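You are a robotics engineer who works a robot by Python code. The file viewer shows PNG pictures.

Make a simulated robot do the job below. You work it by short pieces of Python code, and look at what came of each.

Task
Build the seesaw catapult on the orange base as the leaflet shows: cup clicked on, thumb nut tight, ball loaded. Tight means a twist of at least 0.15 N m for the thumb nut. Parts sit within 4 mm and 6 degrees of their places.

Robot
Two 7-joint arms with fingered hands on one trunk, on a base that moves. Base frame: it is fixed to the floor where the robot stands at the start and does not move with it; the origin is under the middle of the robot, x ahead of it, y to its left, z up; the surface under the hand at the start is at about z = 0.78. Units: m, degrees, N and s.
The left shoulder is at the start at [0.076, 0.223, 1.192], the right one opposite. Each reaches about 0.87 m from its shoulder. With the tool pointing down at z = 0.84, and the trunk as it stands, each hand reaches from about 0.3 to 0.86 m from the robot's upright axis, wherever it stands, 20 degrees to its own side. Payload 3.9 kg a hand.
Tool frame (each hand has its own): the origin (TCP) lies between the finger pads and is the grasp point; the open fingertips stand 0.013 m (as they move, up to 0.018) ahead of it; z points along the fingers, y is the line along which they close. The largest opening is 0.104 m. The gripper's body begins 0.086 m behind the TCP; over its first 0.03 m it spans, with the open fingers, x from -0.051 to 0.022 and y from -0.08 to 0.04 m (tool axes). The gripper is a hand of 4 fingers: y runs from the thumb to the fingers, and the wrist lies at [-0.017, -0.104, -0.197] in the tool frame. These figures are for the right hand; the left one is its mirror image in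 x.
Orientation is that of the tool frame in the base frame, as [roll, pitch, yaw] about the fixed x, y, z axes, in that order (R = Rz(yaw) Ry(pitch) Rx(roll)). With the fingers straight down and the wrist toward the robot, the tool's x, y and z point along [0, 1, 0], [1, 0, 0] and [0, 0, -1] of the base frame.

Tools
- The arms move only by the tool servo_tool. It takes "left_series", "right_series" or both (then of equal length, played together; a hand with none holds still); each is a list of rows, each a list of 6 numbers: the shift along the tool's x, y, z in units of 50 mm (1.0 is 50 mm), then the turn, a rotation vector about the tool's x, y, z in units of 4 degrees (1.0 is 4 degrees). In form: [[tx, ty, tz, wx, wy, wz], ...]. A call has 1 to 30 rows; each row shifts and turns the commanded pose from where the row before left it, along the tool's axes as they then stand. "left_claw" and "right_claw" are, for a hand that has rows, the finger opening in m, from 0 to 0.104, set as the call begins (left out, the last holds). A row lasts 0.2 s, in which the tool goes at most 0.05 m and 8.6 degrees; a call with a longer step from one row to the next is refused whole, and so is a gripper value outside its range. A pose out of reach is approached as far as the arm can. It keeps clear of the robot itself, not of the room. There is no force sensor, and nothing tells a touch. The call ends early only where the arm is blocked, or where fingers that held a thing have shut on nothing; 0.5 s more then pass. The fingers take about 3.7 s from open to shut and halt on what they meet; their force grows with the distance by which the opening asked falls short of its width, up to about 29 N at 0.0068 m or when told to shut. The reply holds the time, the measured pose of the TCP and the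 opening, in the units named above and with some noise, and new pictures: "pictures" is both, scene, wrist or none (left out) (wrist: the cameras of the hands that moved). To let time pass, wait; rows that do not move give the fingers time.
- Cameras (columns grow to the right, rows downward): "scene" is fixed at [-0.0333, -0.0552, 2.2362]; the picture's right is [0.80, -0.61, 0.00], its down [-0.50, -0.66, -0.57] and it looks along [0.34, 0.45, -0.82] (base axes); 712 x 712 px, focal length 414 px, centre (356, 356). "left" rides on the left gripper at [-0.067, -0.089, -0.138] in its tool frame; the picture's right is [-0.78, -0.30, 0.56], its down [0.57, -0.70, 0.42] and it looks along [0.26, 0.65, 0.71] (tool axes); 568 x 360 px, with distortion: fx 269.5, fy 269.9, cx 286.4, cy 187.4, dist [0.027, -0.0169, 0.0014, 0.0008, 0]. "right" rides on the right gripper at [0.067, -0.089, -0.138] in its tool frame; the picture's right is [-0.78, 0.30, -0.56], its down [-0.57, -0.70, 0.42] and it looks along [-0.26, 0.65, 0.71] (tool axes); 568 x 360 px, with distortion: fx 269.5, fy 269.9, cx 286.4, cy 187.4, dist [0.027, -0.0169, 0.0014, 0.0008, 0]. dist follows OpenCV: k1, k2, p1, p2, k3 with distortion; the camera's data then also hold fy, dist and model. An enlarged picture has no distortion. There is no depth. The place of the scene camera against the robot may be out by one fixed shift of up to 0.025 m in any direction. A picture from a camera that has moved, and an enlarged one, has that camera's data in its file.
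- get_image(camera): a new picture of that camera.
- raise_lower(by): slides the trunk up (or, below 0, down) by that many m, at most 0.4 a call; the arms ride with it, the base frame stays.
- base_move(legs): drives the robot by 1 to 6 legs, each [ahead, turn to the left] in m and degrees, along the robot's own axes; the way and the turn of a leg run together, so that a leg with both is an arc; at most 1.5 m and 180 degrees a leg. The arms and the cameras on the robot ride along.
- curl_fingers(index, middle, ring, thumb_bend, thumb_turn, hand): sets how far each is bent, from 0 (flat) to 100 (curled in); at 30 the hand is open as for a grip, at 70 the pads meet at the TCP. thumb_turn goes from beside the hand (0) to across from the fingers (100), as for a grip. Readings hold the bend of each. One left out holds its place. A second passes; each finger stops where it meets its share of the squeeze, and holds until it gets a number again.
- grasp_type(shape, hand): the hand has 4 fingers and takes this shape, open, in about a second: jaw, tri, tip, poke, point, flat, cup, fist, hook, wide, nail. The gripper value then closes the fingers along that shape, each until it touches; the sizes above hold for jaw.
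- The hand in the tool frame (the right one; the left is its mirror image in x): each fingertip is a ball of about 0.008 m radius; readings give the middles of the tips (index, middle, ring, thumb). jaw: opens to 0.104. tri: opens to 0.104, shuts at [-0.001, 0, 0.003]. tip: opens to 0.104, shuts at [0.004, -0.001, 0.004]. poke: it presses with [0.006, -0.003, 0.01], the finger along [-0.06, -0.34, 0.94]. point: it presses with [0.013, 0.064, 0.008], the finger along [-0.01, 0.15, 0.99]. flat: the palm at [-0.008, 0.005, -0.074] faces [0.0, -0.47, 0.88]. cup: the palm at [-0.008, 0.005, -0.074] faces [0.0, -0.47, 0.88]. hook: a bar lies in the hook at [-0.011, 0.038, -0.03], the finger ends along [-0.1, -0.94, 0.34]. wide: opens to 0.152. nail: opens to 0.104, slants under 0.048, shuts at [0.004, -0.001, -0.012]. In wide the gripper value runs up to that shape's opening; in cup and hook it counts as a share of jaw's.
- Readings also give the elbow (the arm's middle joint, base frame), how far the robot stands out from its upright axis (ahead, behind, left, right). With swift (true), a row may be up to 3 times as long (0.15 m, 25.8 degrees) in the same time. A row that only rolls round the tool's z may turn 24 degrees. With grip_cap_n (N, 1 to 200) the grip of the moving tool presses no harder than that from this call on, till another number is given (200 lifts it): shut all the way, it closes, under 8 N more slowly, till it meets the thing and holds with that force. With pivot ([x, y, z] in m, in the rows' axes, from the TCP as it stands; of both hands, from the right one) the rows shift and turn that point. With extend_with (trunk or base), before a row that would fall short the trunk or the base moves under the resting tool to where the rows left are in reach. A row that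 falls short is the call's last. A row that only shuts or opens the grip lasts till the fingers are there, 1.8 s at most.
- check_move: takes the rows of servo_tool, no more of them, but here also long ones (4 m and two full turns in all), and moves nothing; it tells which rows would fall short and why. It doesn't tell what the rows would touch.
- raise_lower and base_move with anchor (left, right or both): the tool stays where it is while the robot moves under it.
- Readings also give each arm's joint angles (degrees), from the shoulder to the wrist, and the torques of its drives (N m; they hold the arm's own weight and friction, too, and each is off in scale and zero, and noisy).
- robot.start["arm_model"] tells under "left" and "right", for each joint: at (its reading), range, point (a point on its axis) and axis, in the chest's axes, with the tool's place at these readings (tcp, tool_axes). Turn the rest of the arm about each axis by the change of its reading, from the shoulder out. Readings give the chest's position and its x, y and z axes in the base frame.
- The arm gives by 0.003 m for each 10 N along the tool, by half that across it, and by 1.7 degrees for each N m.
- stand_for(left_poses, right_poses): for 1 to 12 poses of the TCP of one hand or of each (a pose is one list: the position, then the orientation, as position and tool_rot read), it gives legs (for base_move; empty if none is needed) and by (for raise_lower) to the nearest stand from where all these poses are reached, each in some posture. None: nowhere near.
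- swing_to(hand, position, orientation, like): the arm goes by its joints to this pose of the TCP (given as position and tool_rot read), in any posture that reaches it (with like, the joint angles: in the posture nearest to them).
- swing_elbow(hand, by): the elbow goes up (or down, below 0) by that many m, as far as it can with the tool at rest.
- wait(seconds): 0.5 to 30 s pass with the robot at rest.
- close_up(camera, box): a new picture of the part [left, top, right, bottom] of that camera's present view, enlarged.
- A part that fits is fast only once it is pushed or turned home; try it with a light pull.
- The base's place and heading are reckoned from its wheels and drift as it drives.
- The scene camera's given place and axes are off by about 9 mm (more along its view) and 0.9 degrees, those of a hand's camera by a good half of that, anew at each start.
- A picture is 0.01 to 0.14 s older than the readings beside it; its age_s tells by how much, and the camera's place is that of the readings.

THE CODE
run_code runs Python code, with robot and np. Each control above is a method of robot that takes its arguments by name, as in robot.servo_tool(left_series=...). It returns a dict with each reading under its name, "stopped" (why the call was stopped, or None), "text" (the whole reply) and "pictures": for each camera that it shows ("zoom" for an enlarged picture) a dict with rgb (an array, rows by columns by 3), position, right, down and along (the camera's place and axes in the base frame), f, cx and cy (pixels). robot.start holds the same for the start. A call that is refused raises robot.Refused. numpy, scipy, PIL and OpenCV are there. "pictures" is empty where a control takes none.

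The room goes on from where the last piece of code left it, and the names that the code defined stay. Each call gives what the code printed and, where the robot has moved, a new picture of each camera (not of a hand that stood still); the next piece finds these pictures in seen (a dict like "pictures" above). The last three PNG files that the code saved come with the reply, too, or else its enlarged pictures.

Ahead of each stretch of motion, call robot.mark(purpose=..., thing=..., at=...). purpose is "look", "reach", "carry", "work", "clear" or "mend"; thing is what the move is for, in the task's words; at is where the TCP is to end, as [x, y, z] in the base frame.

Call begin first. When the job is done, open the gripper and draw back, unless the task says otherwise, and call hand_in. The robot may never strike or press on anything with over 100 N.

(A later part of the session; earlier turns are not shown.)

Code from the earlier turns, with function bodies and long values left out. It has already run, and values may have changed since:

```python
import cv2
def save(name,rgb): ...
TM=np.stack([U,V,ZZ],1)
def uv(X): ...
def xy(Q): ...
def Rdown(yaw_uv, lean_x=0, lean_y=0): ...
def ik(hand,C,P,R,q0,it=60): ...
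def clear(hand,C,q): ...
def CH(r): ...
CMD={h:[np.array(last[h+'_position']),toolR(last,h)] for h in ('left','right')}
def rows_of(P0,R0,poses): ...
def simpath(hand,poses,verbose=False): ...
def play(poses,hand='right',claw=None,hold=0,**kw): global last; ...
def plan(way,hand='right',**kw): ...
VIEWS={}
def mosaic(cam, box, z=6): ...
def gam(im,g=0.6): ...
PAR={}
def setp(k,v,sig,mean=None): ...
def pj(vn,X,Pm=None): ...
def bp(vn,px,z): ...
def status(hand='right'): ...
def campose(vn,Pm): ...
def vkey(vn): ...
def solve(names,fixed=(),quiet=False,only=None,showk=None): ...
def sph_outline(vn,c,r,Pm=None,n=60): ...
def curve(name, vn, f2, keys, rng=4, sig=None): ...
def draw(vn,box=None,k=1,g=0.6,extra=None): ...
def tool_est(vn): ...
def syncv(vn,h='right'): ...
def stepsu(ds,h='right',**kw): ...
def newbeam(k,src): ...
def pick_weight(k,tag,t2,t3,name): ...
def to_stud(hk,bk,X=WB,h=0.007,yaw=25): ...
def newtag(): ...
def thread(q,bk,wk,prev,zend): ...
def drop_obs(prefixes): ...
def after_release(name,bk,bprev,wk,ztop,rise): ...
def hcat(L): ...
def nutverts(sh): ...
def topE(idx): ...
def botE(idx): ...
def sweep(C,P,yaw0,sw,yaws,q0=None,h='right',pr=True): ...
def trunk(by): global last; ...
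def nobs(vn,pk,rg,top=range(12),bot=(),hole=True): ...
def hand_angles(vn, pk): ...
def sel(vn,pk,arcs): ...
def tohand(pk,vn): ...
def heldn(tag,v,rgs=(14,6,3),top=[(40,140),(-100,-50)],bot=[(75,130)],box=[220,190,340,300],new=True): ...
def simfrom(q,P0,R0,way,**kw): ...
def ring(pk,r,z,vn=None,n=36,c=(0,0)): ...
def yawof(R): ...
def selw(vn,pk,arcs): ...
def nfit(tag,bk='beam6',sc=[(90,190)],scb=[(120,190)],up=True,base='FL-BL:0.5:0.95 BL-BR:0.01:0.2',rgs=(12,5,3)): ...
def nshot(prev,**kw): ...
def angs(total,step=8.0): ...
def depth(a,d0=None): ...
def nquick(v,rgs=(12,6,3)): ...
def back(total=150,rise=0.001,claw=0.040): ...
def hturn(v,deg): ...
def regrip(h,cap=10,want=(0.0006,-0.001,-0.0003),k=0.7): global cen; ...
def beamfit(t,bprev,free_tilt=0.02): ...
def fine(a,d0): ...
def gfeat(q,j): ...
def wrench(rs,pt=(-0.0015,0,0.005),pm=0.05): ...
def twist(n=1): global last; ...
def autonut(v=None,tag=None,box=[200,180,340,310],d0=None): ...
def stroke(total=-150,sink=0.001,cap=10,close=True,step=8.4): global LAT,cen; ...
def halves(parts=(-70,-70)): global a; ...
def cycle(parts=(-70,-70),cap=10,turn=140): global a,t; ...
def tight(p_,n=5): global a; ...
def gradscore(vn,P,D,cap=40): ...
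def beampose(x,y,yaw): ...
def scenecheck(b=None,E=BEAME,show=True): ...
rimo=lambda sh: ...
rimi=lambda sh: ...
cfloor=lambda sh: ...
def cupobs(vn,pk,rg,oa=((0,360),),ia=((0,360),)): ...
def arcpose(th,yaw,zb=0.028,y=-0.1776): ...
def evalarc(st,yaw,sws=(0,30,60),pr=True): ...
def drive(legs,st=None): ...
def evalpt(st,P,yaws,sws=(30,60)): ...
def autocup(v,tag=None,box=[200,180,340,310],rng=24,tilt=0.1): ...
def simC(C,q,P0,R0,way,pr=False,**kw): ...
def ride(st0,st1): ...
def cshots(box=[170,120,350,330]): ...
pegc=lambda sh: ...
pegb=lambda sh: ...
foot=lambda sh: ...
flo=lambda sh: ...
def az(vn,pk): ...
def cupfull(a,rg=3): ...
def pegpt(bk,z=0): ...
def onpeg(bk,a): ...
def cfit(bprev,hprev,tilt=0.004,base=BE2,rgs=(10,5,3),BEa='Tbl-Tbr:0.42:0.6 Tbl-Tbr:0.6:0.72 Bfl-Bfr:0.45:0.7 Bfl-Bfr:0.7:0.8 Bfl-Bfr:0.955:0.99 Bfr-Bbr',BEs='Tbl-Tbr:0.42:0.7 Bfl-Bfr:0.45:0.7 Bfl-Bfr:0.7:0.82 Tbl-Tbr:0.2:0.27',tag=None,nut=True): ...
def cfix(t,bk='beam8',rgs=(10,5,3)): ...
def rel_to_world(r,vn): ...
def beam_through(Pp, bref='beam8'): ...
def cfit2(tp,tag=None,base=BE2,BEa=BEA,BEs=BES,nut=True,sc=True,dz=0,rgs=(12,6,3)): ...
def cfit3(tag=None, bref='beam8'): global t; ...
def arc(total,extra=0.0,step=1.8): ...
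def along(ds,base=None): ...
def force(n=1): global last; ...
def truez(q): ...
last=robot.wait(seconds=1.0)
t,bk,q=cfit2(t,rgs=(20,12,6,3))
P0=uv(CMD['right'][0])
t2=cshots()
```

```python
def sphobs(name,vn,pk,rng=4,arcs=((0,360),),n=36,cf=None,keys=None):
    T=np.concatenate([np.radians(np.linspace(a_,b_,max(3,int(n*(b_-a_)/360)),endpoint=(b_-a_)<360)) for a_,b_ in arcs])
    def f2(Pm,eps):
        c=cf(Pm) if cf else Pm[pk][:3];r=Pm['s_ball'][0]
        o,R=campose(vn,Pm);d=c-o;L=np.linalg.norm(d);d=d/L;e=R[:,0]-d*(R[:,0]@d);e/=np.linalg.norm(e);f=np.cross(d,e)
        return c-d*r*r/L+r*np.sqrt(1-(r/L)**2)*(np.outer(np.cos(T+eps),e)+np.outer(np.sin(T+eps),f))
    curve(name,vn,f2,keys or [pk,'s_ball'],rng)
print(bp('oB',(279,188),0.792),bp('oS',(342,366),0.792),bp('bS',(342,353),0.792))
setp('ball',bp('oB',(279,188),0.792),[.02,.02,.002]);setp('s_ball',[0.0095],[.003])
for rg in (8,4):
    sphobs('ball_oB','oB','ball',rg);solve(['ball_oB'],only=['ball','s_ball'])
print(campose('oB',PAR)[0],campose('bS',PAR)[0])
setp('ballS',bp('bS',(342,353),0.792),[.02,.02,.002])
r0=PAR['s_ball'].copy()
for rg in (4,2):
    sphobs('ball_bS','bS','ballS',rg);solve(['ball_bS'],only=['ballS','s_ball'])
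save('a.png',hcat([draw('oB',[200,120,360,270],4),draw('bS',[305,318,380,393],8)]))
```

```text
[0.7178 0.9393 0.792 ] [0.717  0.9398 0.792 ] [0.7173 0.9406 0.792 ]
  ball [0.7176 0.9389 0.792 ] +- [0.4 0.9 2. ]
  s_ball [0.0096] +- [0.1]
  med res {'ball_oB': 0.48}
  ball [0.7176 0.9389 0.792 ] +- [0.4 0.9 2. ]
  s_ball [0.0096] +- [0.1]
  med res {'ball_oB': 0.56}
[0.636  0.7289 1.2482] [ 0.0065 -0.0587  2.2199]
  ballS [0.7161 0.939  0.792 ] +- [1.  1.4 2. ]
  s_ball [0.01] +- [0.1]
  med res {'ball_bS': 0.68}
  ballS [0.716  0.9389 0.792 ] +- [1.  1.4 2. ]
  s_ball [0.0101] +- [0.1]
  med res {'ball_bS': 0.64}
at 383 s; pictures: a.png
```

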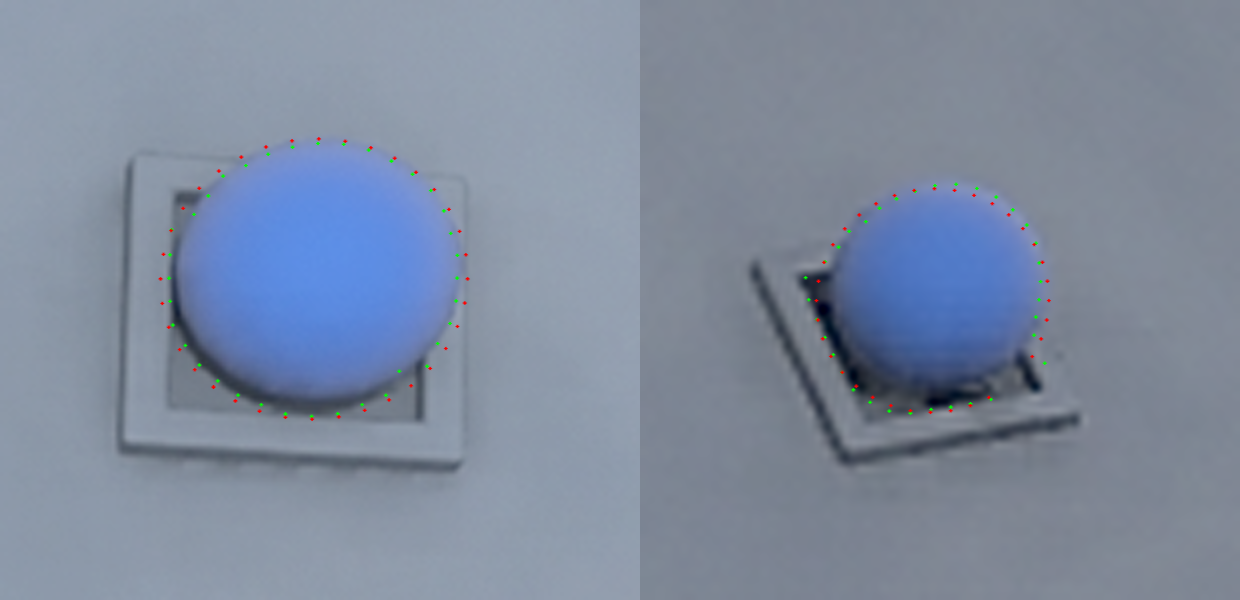

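```python
B=np.array([0.7175,0.9393,0.7915])
way=[((1.025,0.47,1.09),Rdown(75)),((0.90,0.66,1.13),Rdown(67)),((0.75,0.87,1.09),Rdown(60)),((B[0],B[1],0.95),Rdown(60)),((B[0],B[1],0.838),Rdown(60))]
poses=plan(way,blend=0.06)
simpath('right',poses,verbose=True)
print(robot.check_move(right_series=rows_of(*CMD['right'],poses))['text'])
```

```text
[1.037 0.448 0.982] [-15.  50.  51.  82.  73. -83. -44.] 41 [0.108 0.098 0.921 0.13 ]
[1.033 0.455 1.016] [-16.  52.  52.  85.  74. -86. -40.] 41 [0.128 0.102 0.914 0.146]
[1.027 0.466 1.055] [-15.  54.  53.  89.  74. -89. -35.] 41 [0.131 0.109 0.902 0.162]
[1.014 0.486 1.083] [-15.  56.  53.  94.  74. -90. -29.] 41 [0.13  0.121 0.881 0.167]
[0.995 0.515 1.099] [-14.  56.  51.  99.  72. -91. -22.] 41 [0.119 0.14  0.853 0.164]
[0.972 0.551 1.107] [-13.  56.  47. 105.  70. -90. -14.] 42 [0.104 0.164 0.818 0.158]
[0.948 0.586 1.114] [-11.  56.  43. 109.  68. -89.  -6.] 44 [0.091 0.187 0.782 0.152]
[0.925 0.622 1.121] [ -8.  57.  38. 113.  65. -88.   1.] 46 [0.083 0.211 0.747 0.147]
[0.901 0.657 1.124] [ -5.  59.  31. 115.  62. -87.   9.] 48 [0.076 0.235 0.711 0.143]
[0.877 0.693 1.123] [ -1.  60.  24. 117.  59. -86.  16.] 50 [0.071 0.259 0.676 0.141]
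[0.852 0.728 1.117] [  4.  61.  16. 118.  55. -85.  23.] 52 [0.069 0.284 0.642 0.137]
[0.827 0.763 1.11 ] [ 10.  62.   7. 117.  51. -85.  30.] 54 [0.073 0.309 0.607 0.131]
[0.802 0.797 1.104] [ 17.  61.  -3. 116.  47. -85.  36.] 55 [0.084 0.334 0.572 0.124]
[0.777 0.832 1.096] [ 24.  58. -11. 113.  43. -85.  41.] 55 [0.094 0.359 0.538 0.116]
[0.758 0.862 1.08 ] [ 28.  55. -18. 110.  39. -85.  44.] 54 [0.097 0.379 0.508 0.114]
[0.743 0.886 1.053] [ 31.  51. -23. 106.  35. -82.  46.] 53 [0.099 0.393 0.484 0.118]
[0.733 0.906 1.017] [ 32.  48. -28. 101.  31. -78.  47.] 52 [0.096 0.403 0.464 0.123]
[0.725 0.923 0.978] [ 33.  44. -32.  95.  27. -74.  48.] 52 [0.092 0.411 0.447 0.129]
[0.72  0.934 0.938] [ 32.  41. -35.  89.  24. -69.  49.] 51 [0.085 0.416 0.436 0.135]
[0.718 0.939 0.896] [ 32.  38. -37.  83.  22. -63.  50.] 50 [0.074 0.419 0.431 0.127]
[0.718 0.939 0.863] [ 31.  36. -39.  79.  20. -59.  51.] 50 [0.063 0.419 0.431 0.111]
[0.718 0.939 0.844] [ 31.  35. -40.  76.  18. -56.  52.] 50 [0.057 0.419 0.431 0.101]
[0.718 0.939 0.838] [ 31.  35. -40.  75.  18. -55.  52.] 50 [0.056 0.419 0.431 0.098]
sim: n 23 min clear [0.056 0.098 0.431 0.098] err 0.0001 q [ 31.  35. -40.  75.  18. -55.  52.] sw 50
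every row is in reach
right fingertips at the last pose, as now bent (base frame): [[1.096, 0.511, 0.834], [1.107, 0.493, 0.834], [1.086, 0.457, 0.892], [1.051, 0.471, 0.835]]
at 383 s; pictures: scene
```

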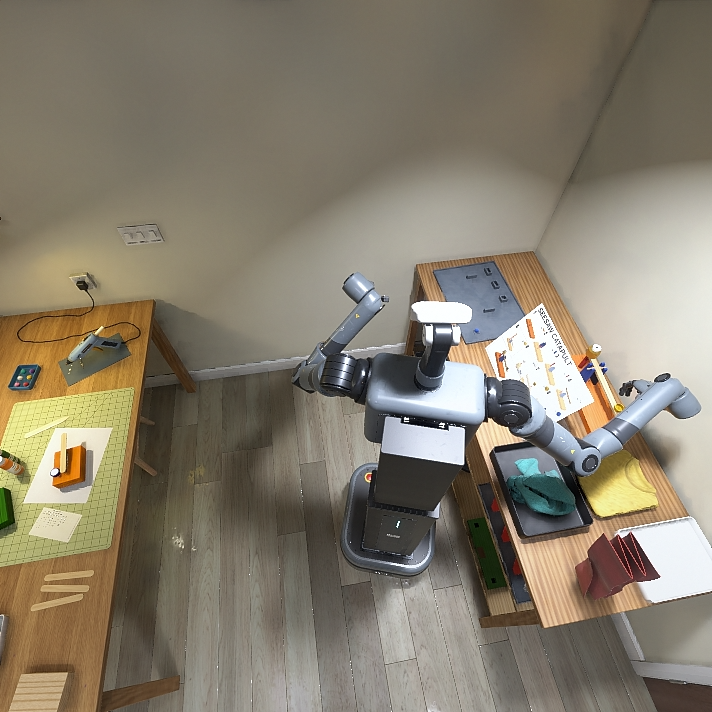

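```python
robot.mark(purpose='reach',thing='ball',at=list(map(float,xy(np.array([B[0],B[1],0.798])))))
play(poses,claw=0.036)
status()
t=newtag();a=t+'1';VIEWS[a]=mosaic('right',[170,150,350,330]);vkey(a)
VIEWS[t+'3']=mosaic('scene',[420,272,538,390]);VIEWS[t+'3']['hand']=a
PAR['s_ball'][0]=0.0093
save('a.png',draw(a,None,1,g=0.8,extra=sph_outline(a,B,0.0093)));save('b.png',VIEWS[t+'3']['rgb'])
```

```text
t 388.5 stop None uv [0.7161 0.9363 0.8373] dev mm [-1.4 -3.  -0.7] deg [-0.05 -0.15  0.06] open 0.0337
  q [ 30.   34.4 -39.2  75.9  17.1 -56.2  51.5] sw 49 chest z 1.2721 clear [0.054 0.42  0.434] 0.100 tq [16.17, 5.1, 5.77, 6.05, -1.28, 0.6, 0.25]
  tips [[0.0086, 0.0258, 0.0037], [-0.0106, 0.0259, 0.0043], [-0.0303, -0.0077, -0.0539], [-0.0005, -0.0268, 0.0033]]
at 388 s; pictures: scene, right, a.png, b.png
```

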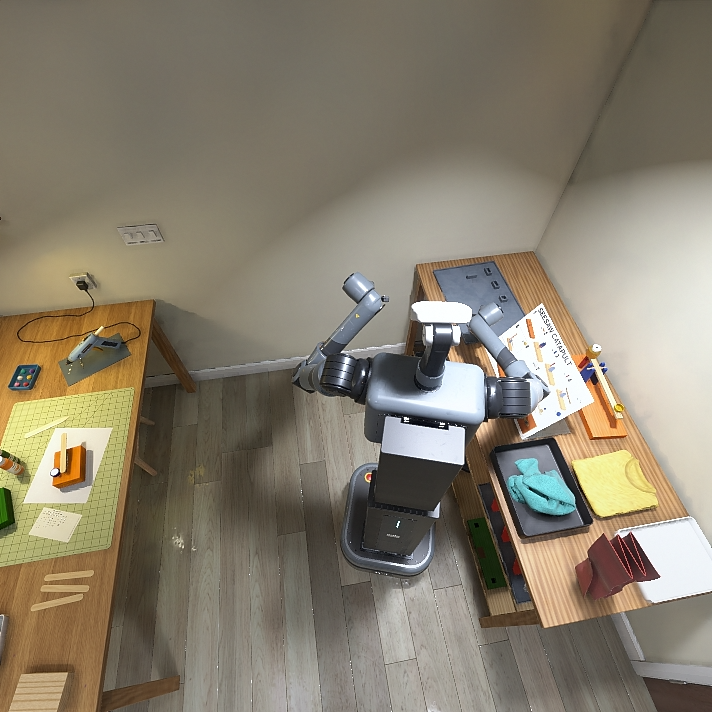

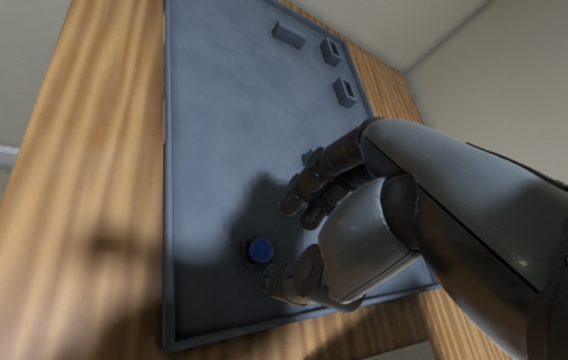

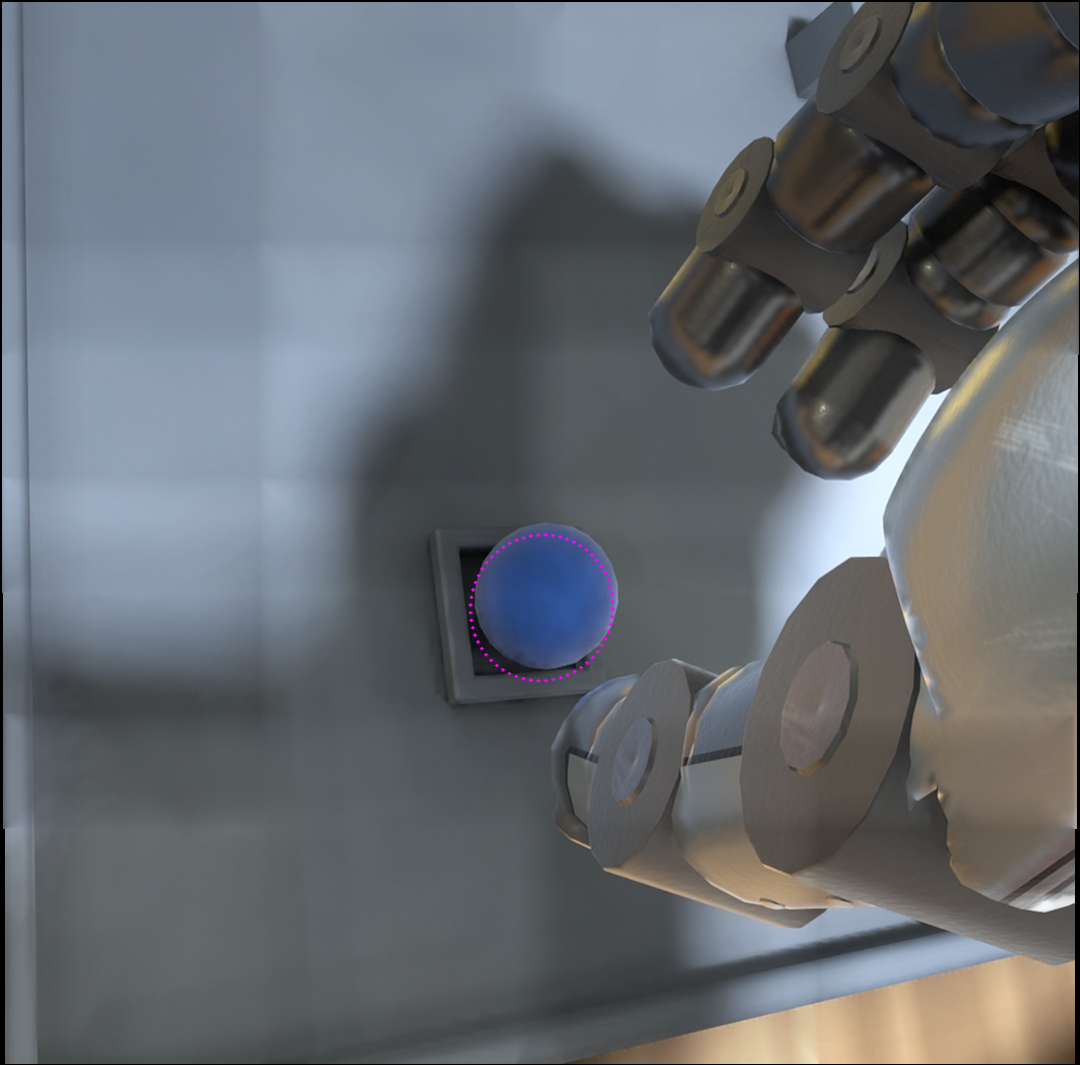

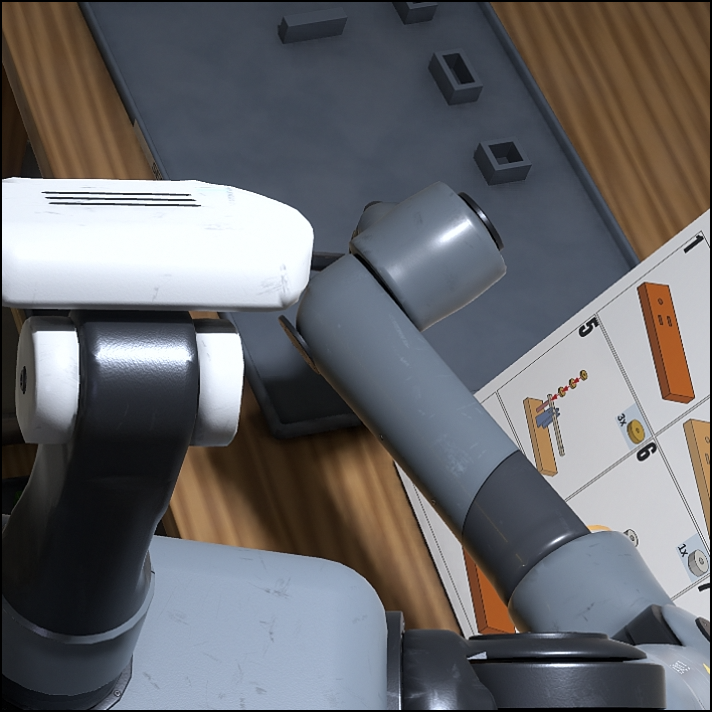

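```python
setp('ball2',bp(a,(546,596),0.7915),[.02,.02,.002]);setp('s_ball',[0.0092],[.002])
for rg in (5,3):
    sphobs('ball_'+a,a,'ball2',rg);solve(['ball_'+a],only=['ball2','s_ball'])
for z in (0.7905,0.7915,0.7925,0.7935,0.795): print(z,bp(a,pj(a,PAR['ball2'])[0],z),bp('oB',(279.3,187.3),z),bp('bS',(342,353),z))
save('a.png',draw(a,[400,490,660,740],4,g=0.55))
bkS=scenecheck()
print(tool_est(a)[0])
```

```text
ball2 [0.7184 0.9409 0.7915] +- [1.2 0.5 2. ]
  s_ball [0.0094] +- [0.1]
  med res {'ball_n96_1': 0.17}
  ball2 [0.7184 0.9409 0.7915] +- [1.2 0.5 2. ]
  s_ball [0.0094] +- [0.1]
  med res {'ball_n96_1': 0.19}
0.7905 [0.719  0.9412 0.7905] [0.7181 0.9402 0.7905] [0.718  0.9416 0.7905]
0.7915 [0.7184 0.9409 0.7915] [0.7179 0.9397 0.7915] [0.7175 0.9409 0.7915]
0.7925 [0.7178 0.9406 0.7925] [0.7177 0.9393 0.7925] [0.717  0.9402 0.7925]
0.7935 [0.7172 0.9403 0.7935] [0.7176 0.9388 0.7935] [0.7165 0.9395 0.7935]
0.795 [0.7163 0.9399 0.795 ] [0.7173 0.9381 0.795 ] [0.7158 0.9385 0.795 ]
beam in base (array([ 0.83, -1.95, 84.5 ]), array([-0.2 ,  0.17, -0.47])) stud [  1.48  60.01 132.78] peg [  -0.6  -179.5    97.52] base moved [-0.4  0.4] 0.11
[0.7161 0.9363 0.8373]
at 388 s; pictures: a.png, c.png
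```

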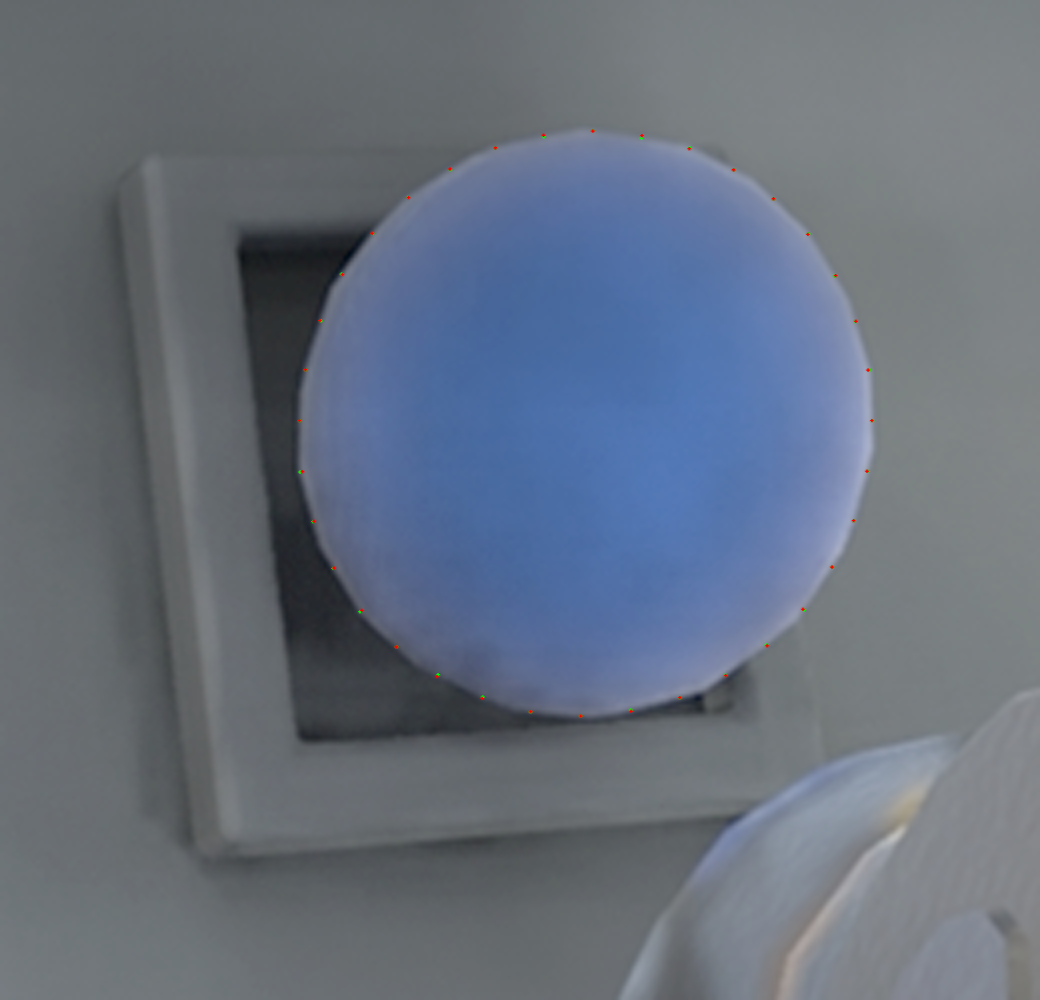

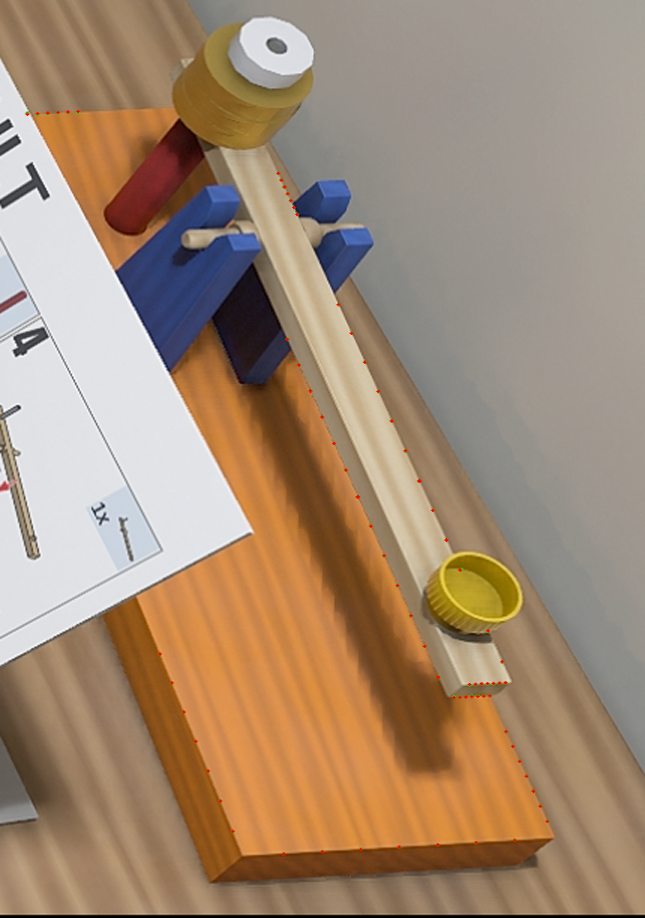

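```python
syncv(a)
G=np.array([0.7170,0.9398,0.7983])
play(plan([((G[0],G[1],0.818),Rdown(60)),(G,Rdown(60))],blend=0.008,endv=0.004))
status()
t=newtag();a=t+'1';VIEWS[a]=mosaic('right',[200,170,350,320]);vkey(a)
setp('ball3',PAR['ball2'],[.02,.02,.002]);setp('s_ball',[0.0094],[.0001])
for rg in (12,5,3):
    sphobs('ball_'+a,a,'ball3',rg,arcs=((150,380),));solve(['ball_'+a],only=['ball3','s_ball'],quiet=rg>3)
tt,RR=tool_est(a);print('ball in tool',RR.T@(PAR['ball3']-tt))
save('a.png',draw(a,None,1.2,g=0.6))
```

```text
resync mm [-1.4 -3.  -0.7] deg [-0.03 -0.16 -0.06]
t 389.3 stop None uv [0.7171 0.9414 0.8003] dev mm [0.1 1.6 2. ] deg [0.04 0.35 0.09] open 0.0337
  q [ 30.8  30.9 -40.6  67.5  15.9 -50.   51.7] sw 47 chest z 1.2721 clear [0.049 0.42  0.429] 0.080 tq [15.62, 5.47, 5.38, 6.04, -1.21, 0.51, 0.16]
  tips [[0.0086, 0.0258, 0.0037], [-0.0106, 0.0259, 0.0043], [-0.0303, -0.0077, -0.0539], [-0.0005, -0.0268, 0.0033]]
  ball3 [0.7185 0.9412 0.7918] +- [0.9 0.4 1.3]
  s_ball [0.0094] +- [0.1]
  med res {'ball_n98_1': 0.2}
ball in tool [-0.0014  0.0005  0.0085]
at 389 s; pictures: scene, right, a.png
```

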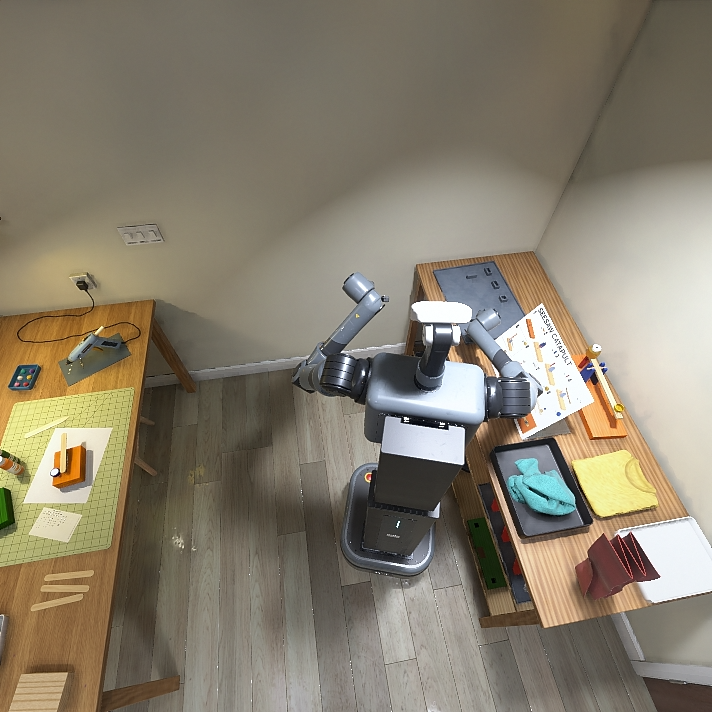

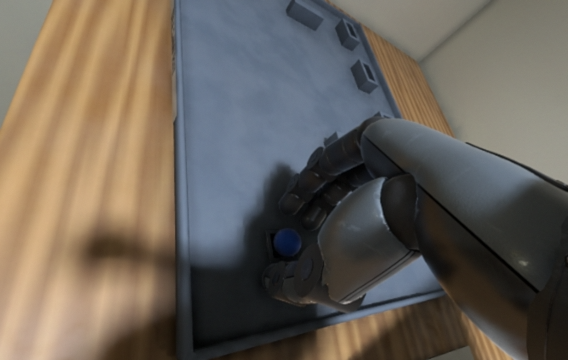

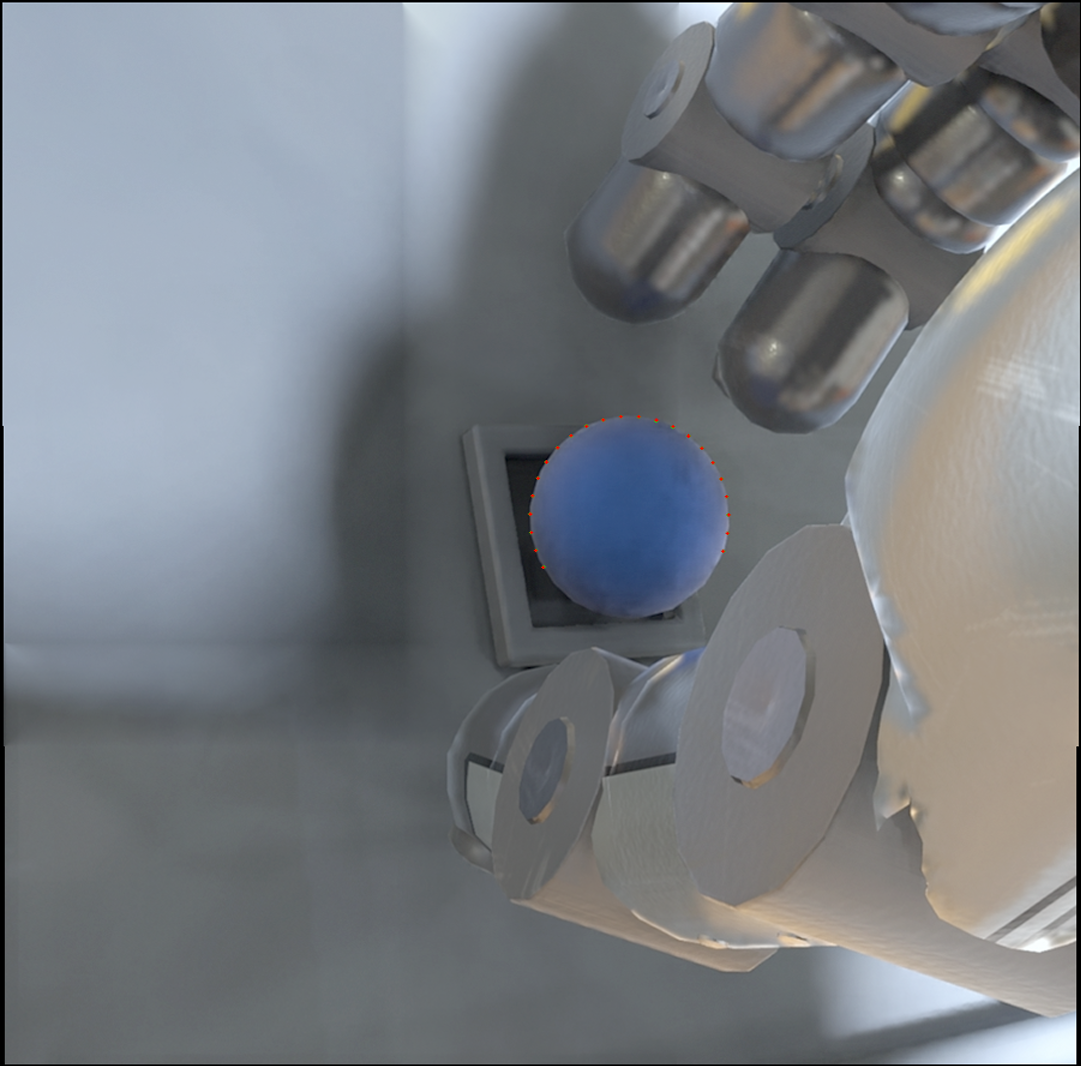

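```python
stepsu([(0,-0.4,-2.0)],claw=0.0,hold=1,grip_cap_n=5)
status()
def ballhand(prev=None,box=[200,170,350,320],arcs=((150,215),(262,275),(340,375)),rgs=(12,5,3),show=True):
    t=newtag();a=t+'1';VIEWS[a]=mosaic('right',box);vkey(a);tt,RR=tool_est(a)
    setp('b_'+t,tt+RR@prev,[.02,.02,.004])
    for rg in rgs:
        sphobs('ball_'+a,a,'b_'+t,rg,arcs=arcs,n=60);solve(['ball_'+a],only=['b_'+t],quiet=rg>3)
    h=RR.T@(PAR['b_'+t]-tt);print('ball in tool',np.round(1000*h,1))
    if show: save('a.png',draw(a,None,1.2,g=0.6))
    return t,h
t,hb=ballhand(np.array([-0.001,0.001,0.006]))
```

```text
t 390.2 stop None uv [0.7165 0.9394 0.7978] dev mm [-0.5  0.   1.5] deg [0.09 0.27 0.03] open 0.012
  q [ 30.6  30.8 -40.6  67.2  15.6 -49.7  51.8] sw 47 chest z 1.2721 clear [0.047 0.419 0.43 ] 0.078 tq [15.93, 4.85, 4.9, 6.42, -0.74, 0.36, 0.14]
  tips [[0.0077, 0.0161, 0.0037], [-0.011, 0.0159, 0.0053], [-0.0303, -0.0077, -0.0539], [-0.0005, -0.0152, 0.004]]
  b_n99_ [0.718  0.9405 0.7927] +- [0.5 0.3 0.7]
  med res {'ball_n99_1': 0.26}
ball in tool [-0.8  1.7  5.1]
at 390 s; pictures: scene, right, a.png
```

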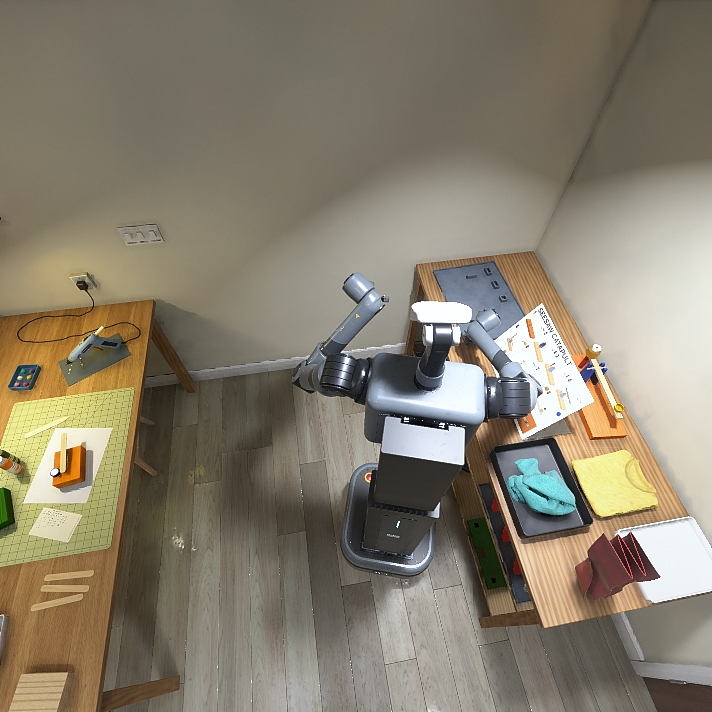

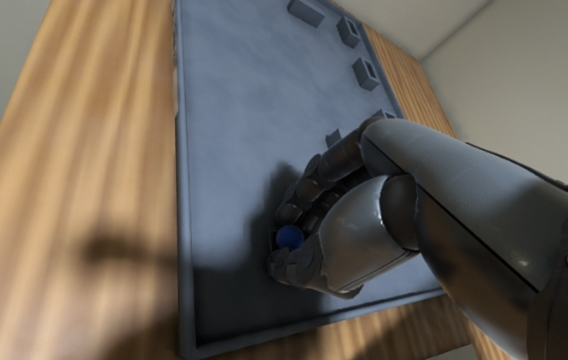

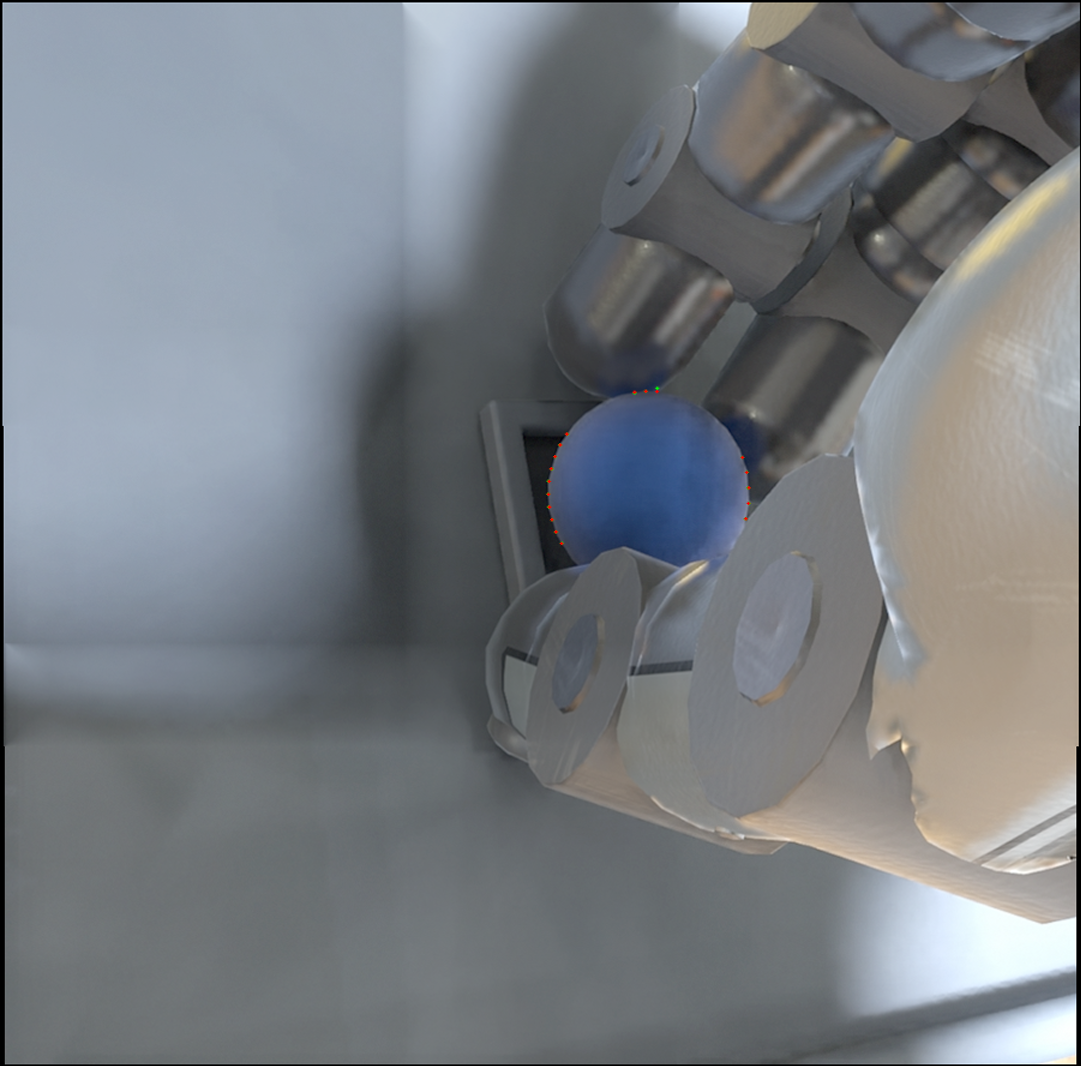

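```python
C=pegpt(bk)
robot.mark(purpose='carry',thing='ball',at=list(map(float,xy(np.array([C[0],C[1],0.936])))))
stepsu([(0,0,z) for z in [6,18,36,55]])
status()
t,hb=ballhand(hb)
```

```text
t 391.4 stop None uv [0.7152 0.9406 0.8499] dev mm [-1.8  1.2 -1.4] deg [0.02 0.32 0.08] open 0.0117
  q [ 31.   35.1 -39.   77.1  18.7 -57.5  51.3] sw 49 chest z 1.2725 clear [0.063 0.421 0.429] 0.108 tq [16.73, 5.6, 6.64, 5.57, -1.06, 0.52, 0.11]
  tips [[0.0075, 0.015, 0.0044], [-0.0109, 0.0146, 0.004], [-0.0298, -0.007, -0.0592], [0.0004, -0.014, 0.003]]
  b_n100_ [0.7174 0.9412 0.8455] +- [0.7 0.4 0.9]
  med res {'ball_n100_1': 0.27}
ball in tool [-1.7  1.6  4.4]
at 391 s; pictures: scene, right, a.png
```

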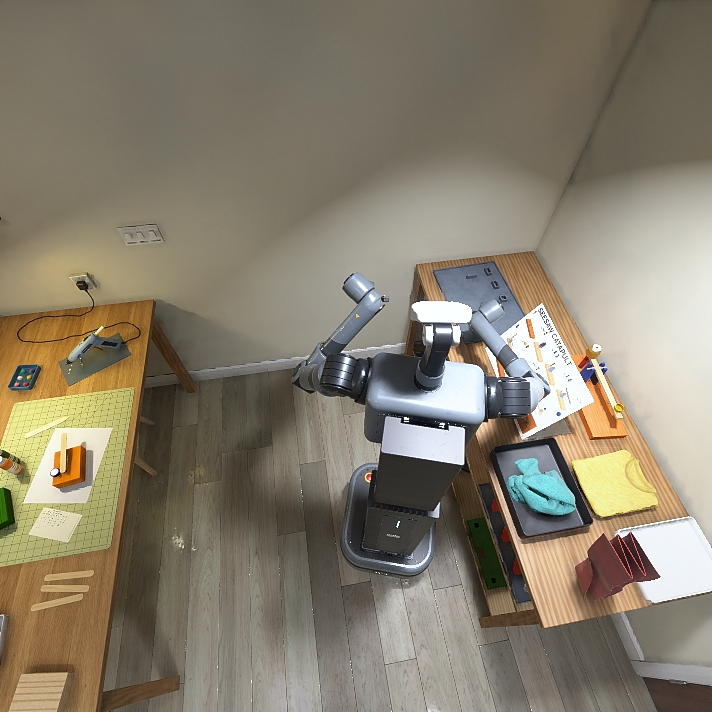

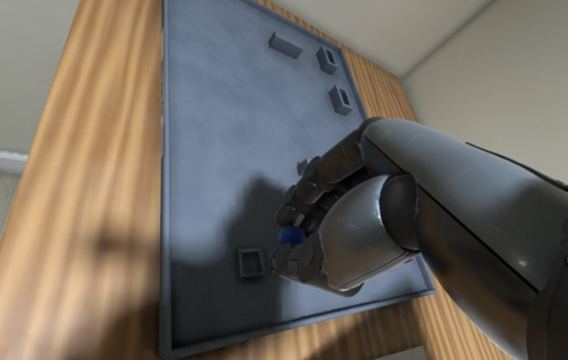

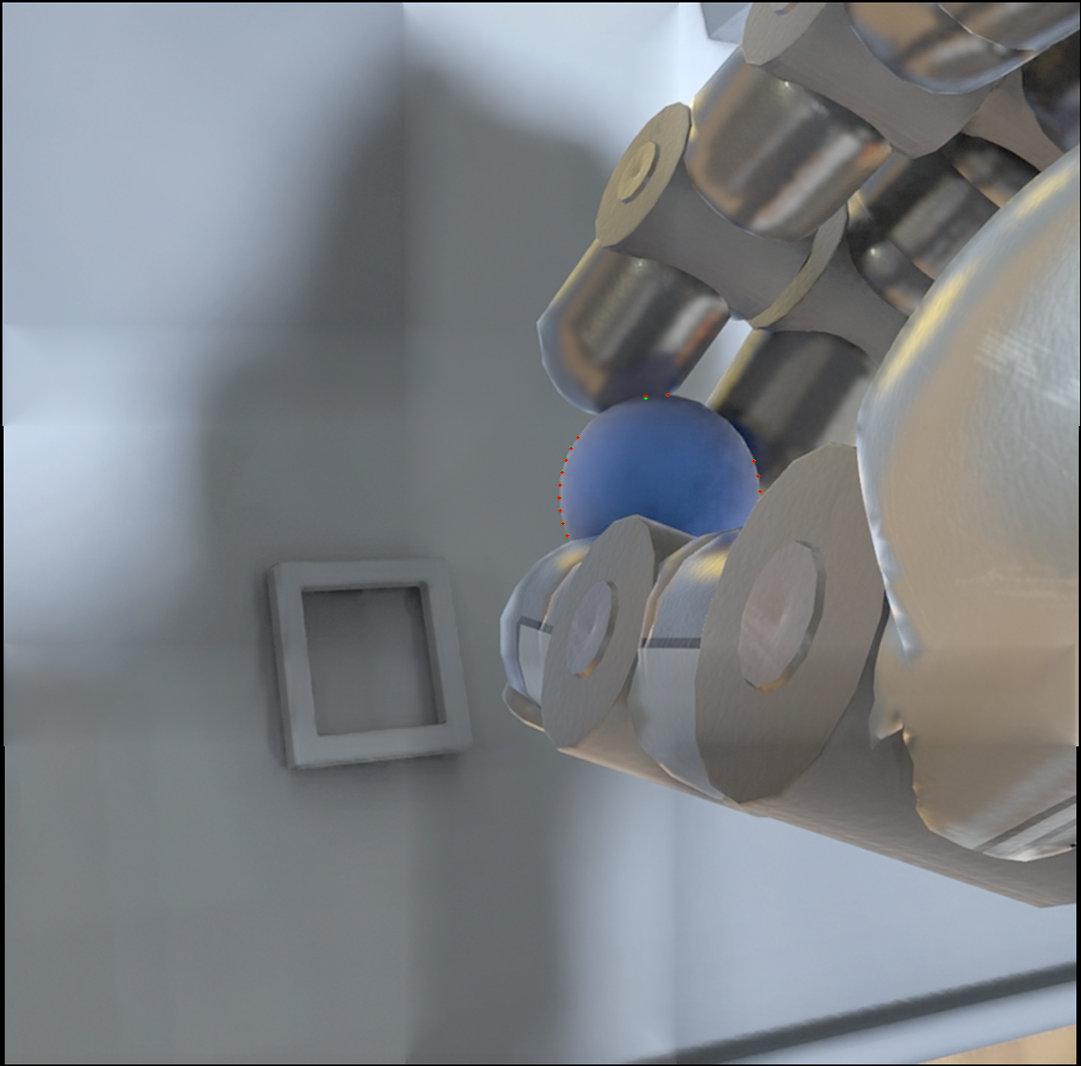

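```python
syncv(t+'1')
R75=Rdown(75);Ru=TM.T@R75
Tg=np.array([C[0],C[1],0])-Ru@np.r_[hb[:2],0]
P0=uv(CMD['right'][0])
way=[((P0[0],P0[1],0.95),Rdown(60)),((0.75,0.87,1.09),Rdown(60)),((0.90,0.66,1.13),Rdown(67)),((Tg[0]-0.008,Tg[1]+0.015,1.08),R75),((Tg[0],Tg[1],1.0),R75),((Tg[0],Tg[1],0.964),R75)]
poses=plan(way,blend=0.06,vmax=0.042)
simpath('right',poses)
Cc=CH(last);q=np.array(last['right_joint angles']);mn=1
for P_,R_ in poses:
    q,e=ik('right',Cc,P_,R_,q);mn=min(mn,clear('right',Cc,q)[0])
chk=robot.check_move(right_series=rows_of(*CMD['right'],poses))['text'];print(chk[:40],mn)
if mn>0.05 and chk.startswith('every row'):
    play(poses);status()
    t=cshots(box=[170,150,350,330]);a=t+'1'
    save('a.png',gam(VIEWS[a]['rgb'],0.9));save('b.png',VIEWS[t+'3']['rgb'])
```

```text
resync mm [-1.8  1.2 -1.4] deg [ 0.14  0.29 -0.08]
sim: n 24 min clear [0.066 0.099 0.43  0.115] err 0.0003 q [-19.  51.  48.  82.  75. -79. -45.] sw 47
every row is in reach
right fingertips a 0.06647818303752924
t 396.6 stop None uv [1.0378 0.4434 0.9665] dev mm [1.1 0.6 2.5] deg [-0.05  0.08 -0.15] open 0.0103
  q [-16.4  50.3  49.2  81.5  73.1 -81.1 -45.1] sw 43 chest z 1.2719 clear [0.099 0.097 0.924] 0.124 tq [3.0, 15.38, 6.15, 6.2, -0.24, 0.58, 0.13]
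  tips [[0.0081, 0.015, 0.0029], [-0.0109, 0.0146, 0.004], [-0.03, -0.0059, -0.0608], [-0.0005, -0.0137, 0.0036]]
at 397 s; pictures: scene, right, a.png, b.png
```

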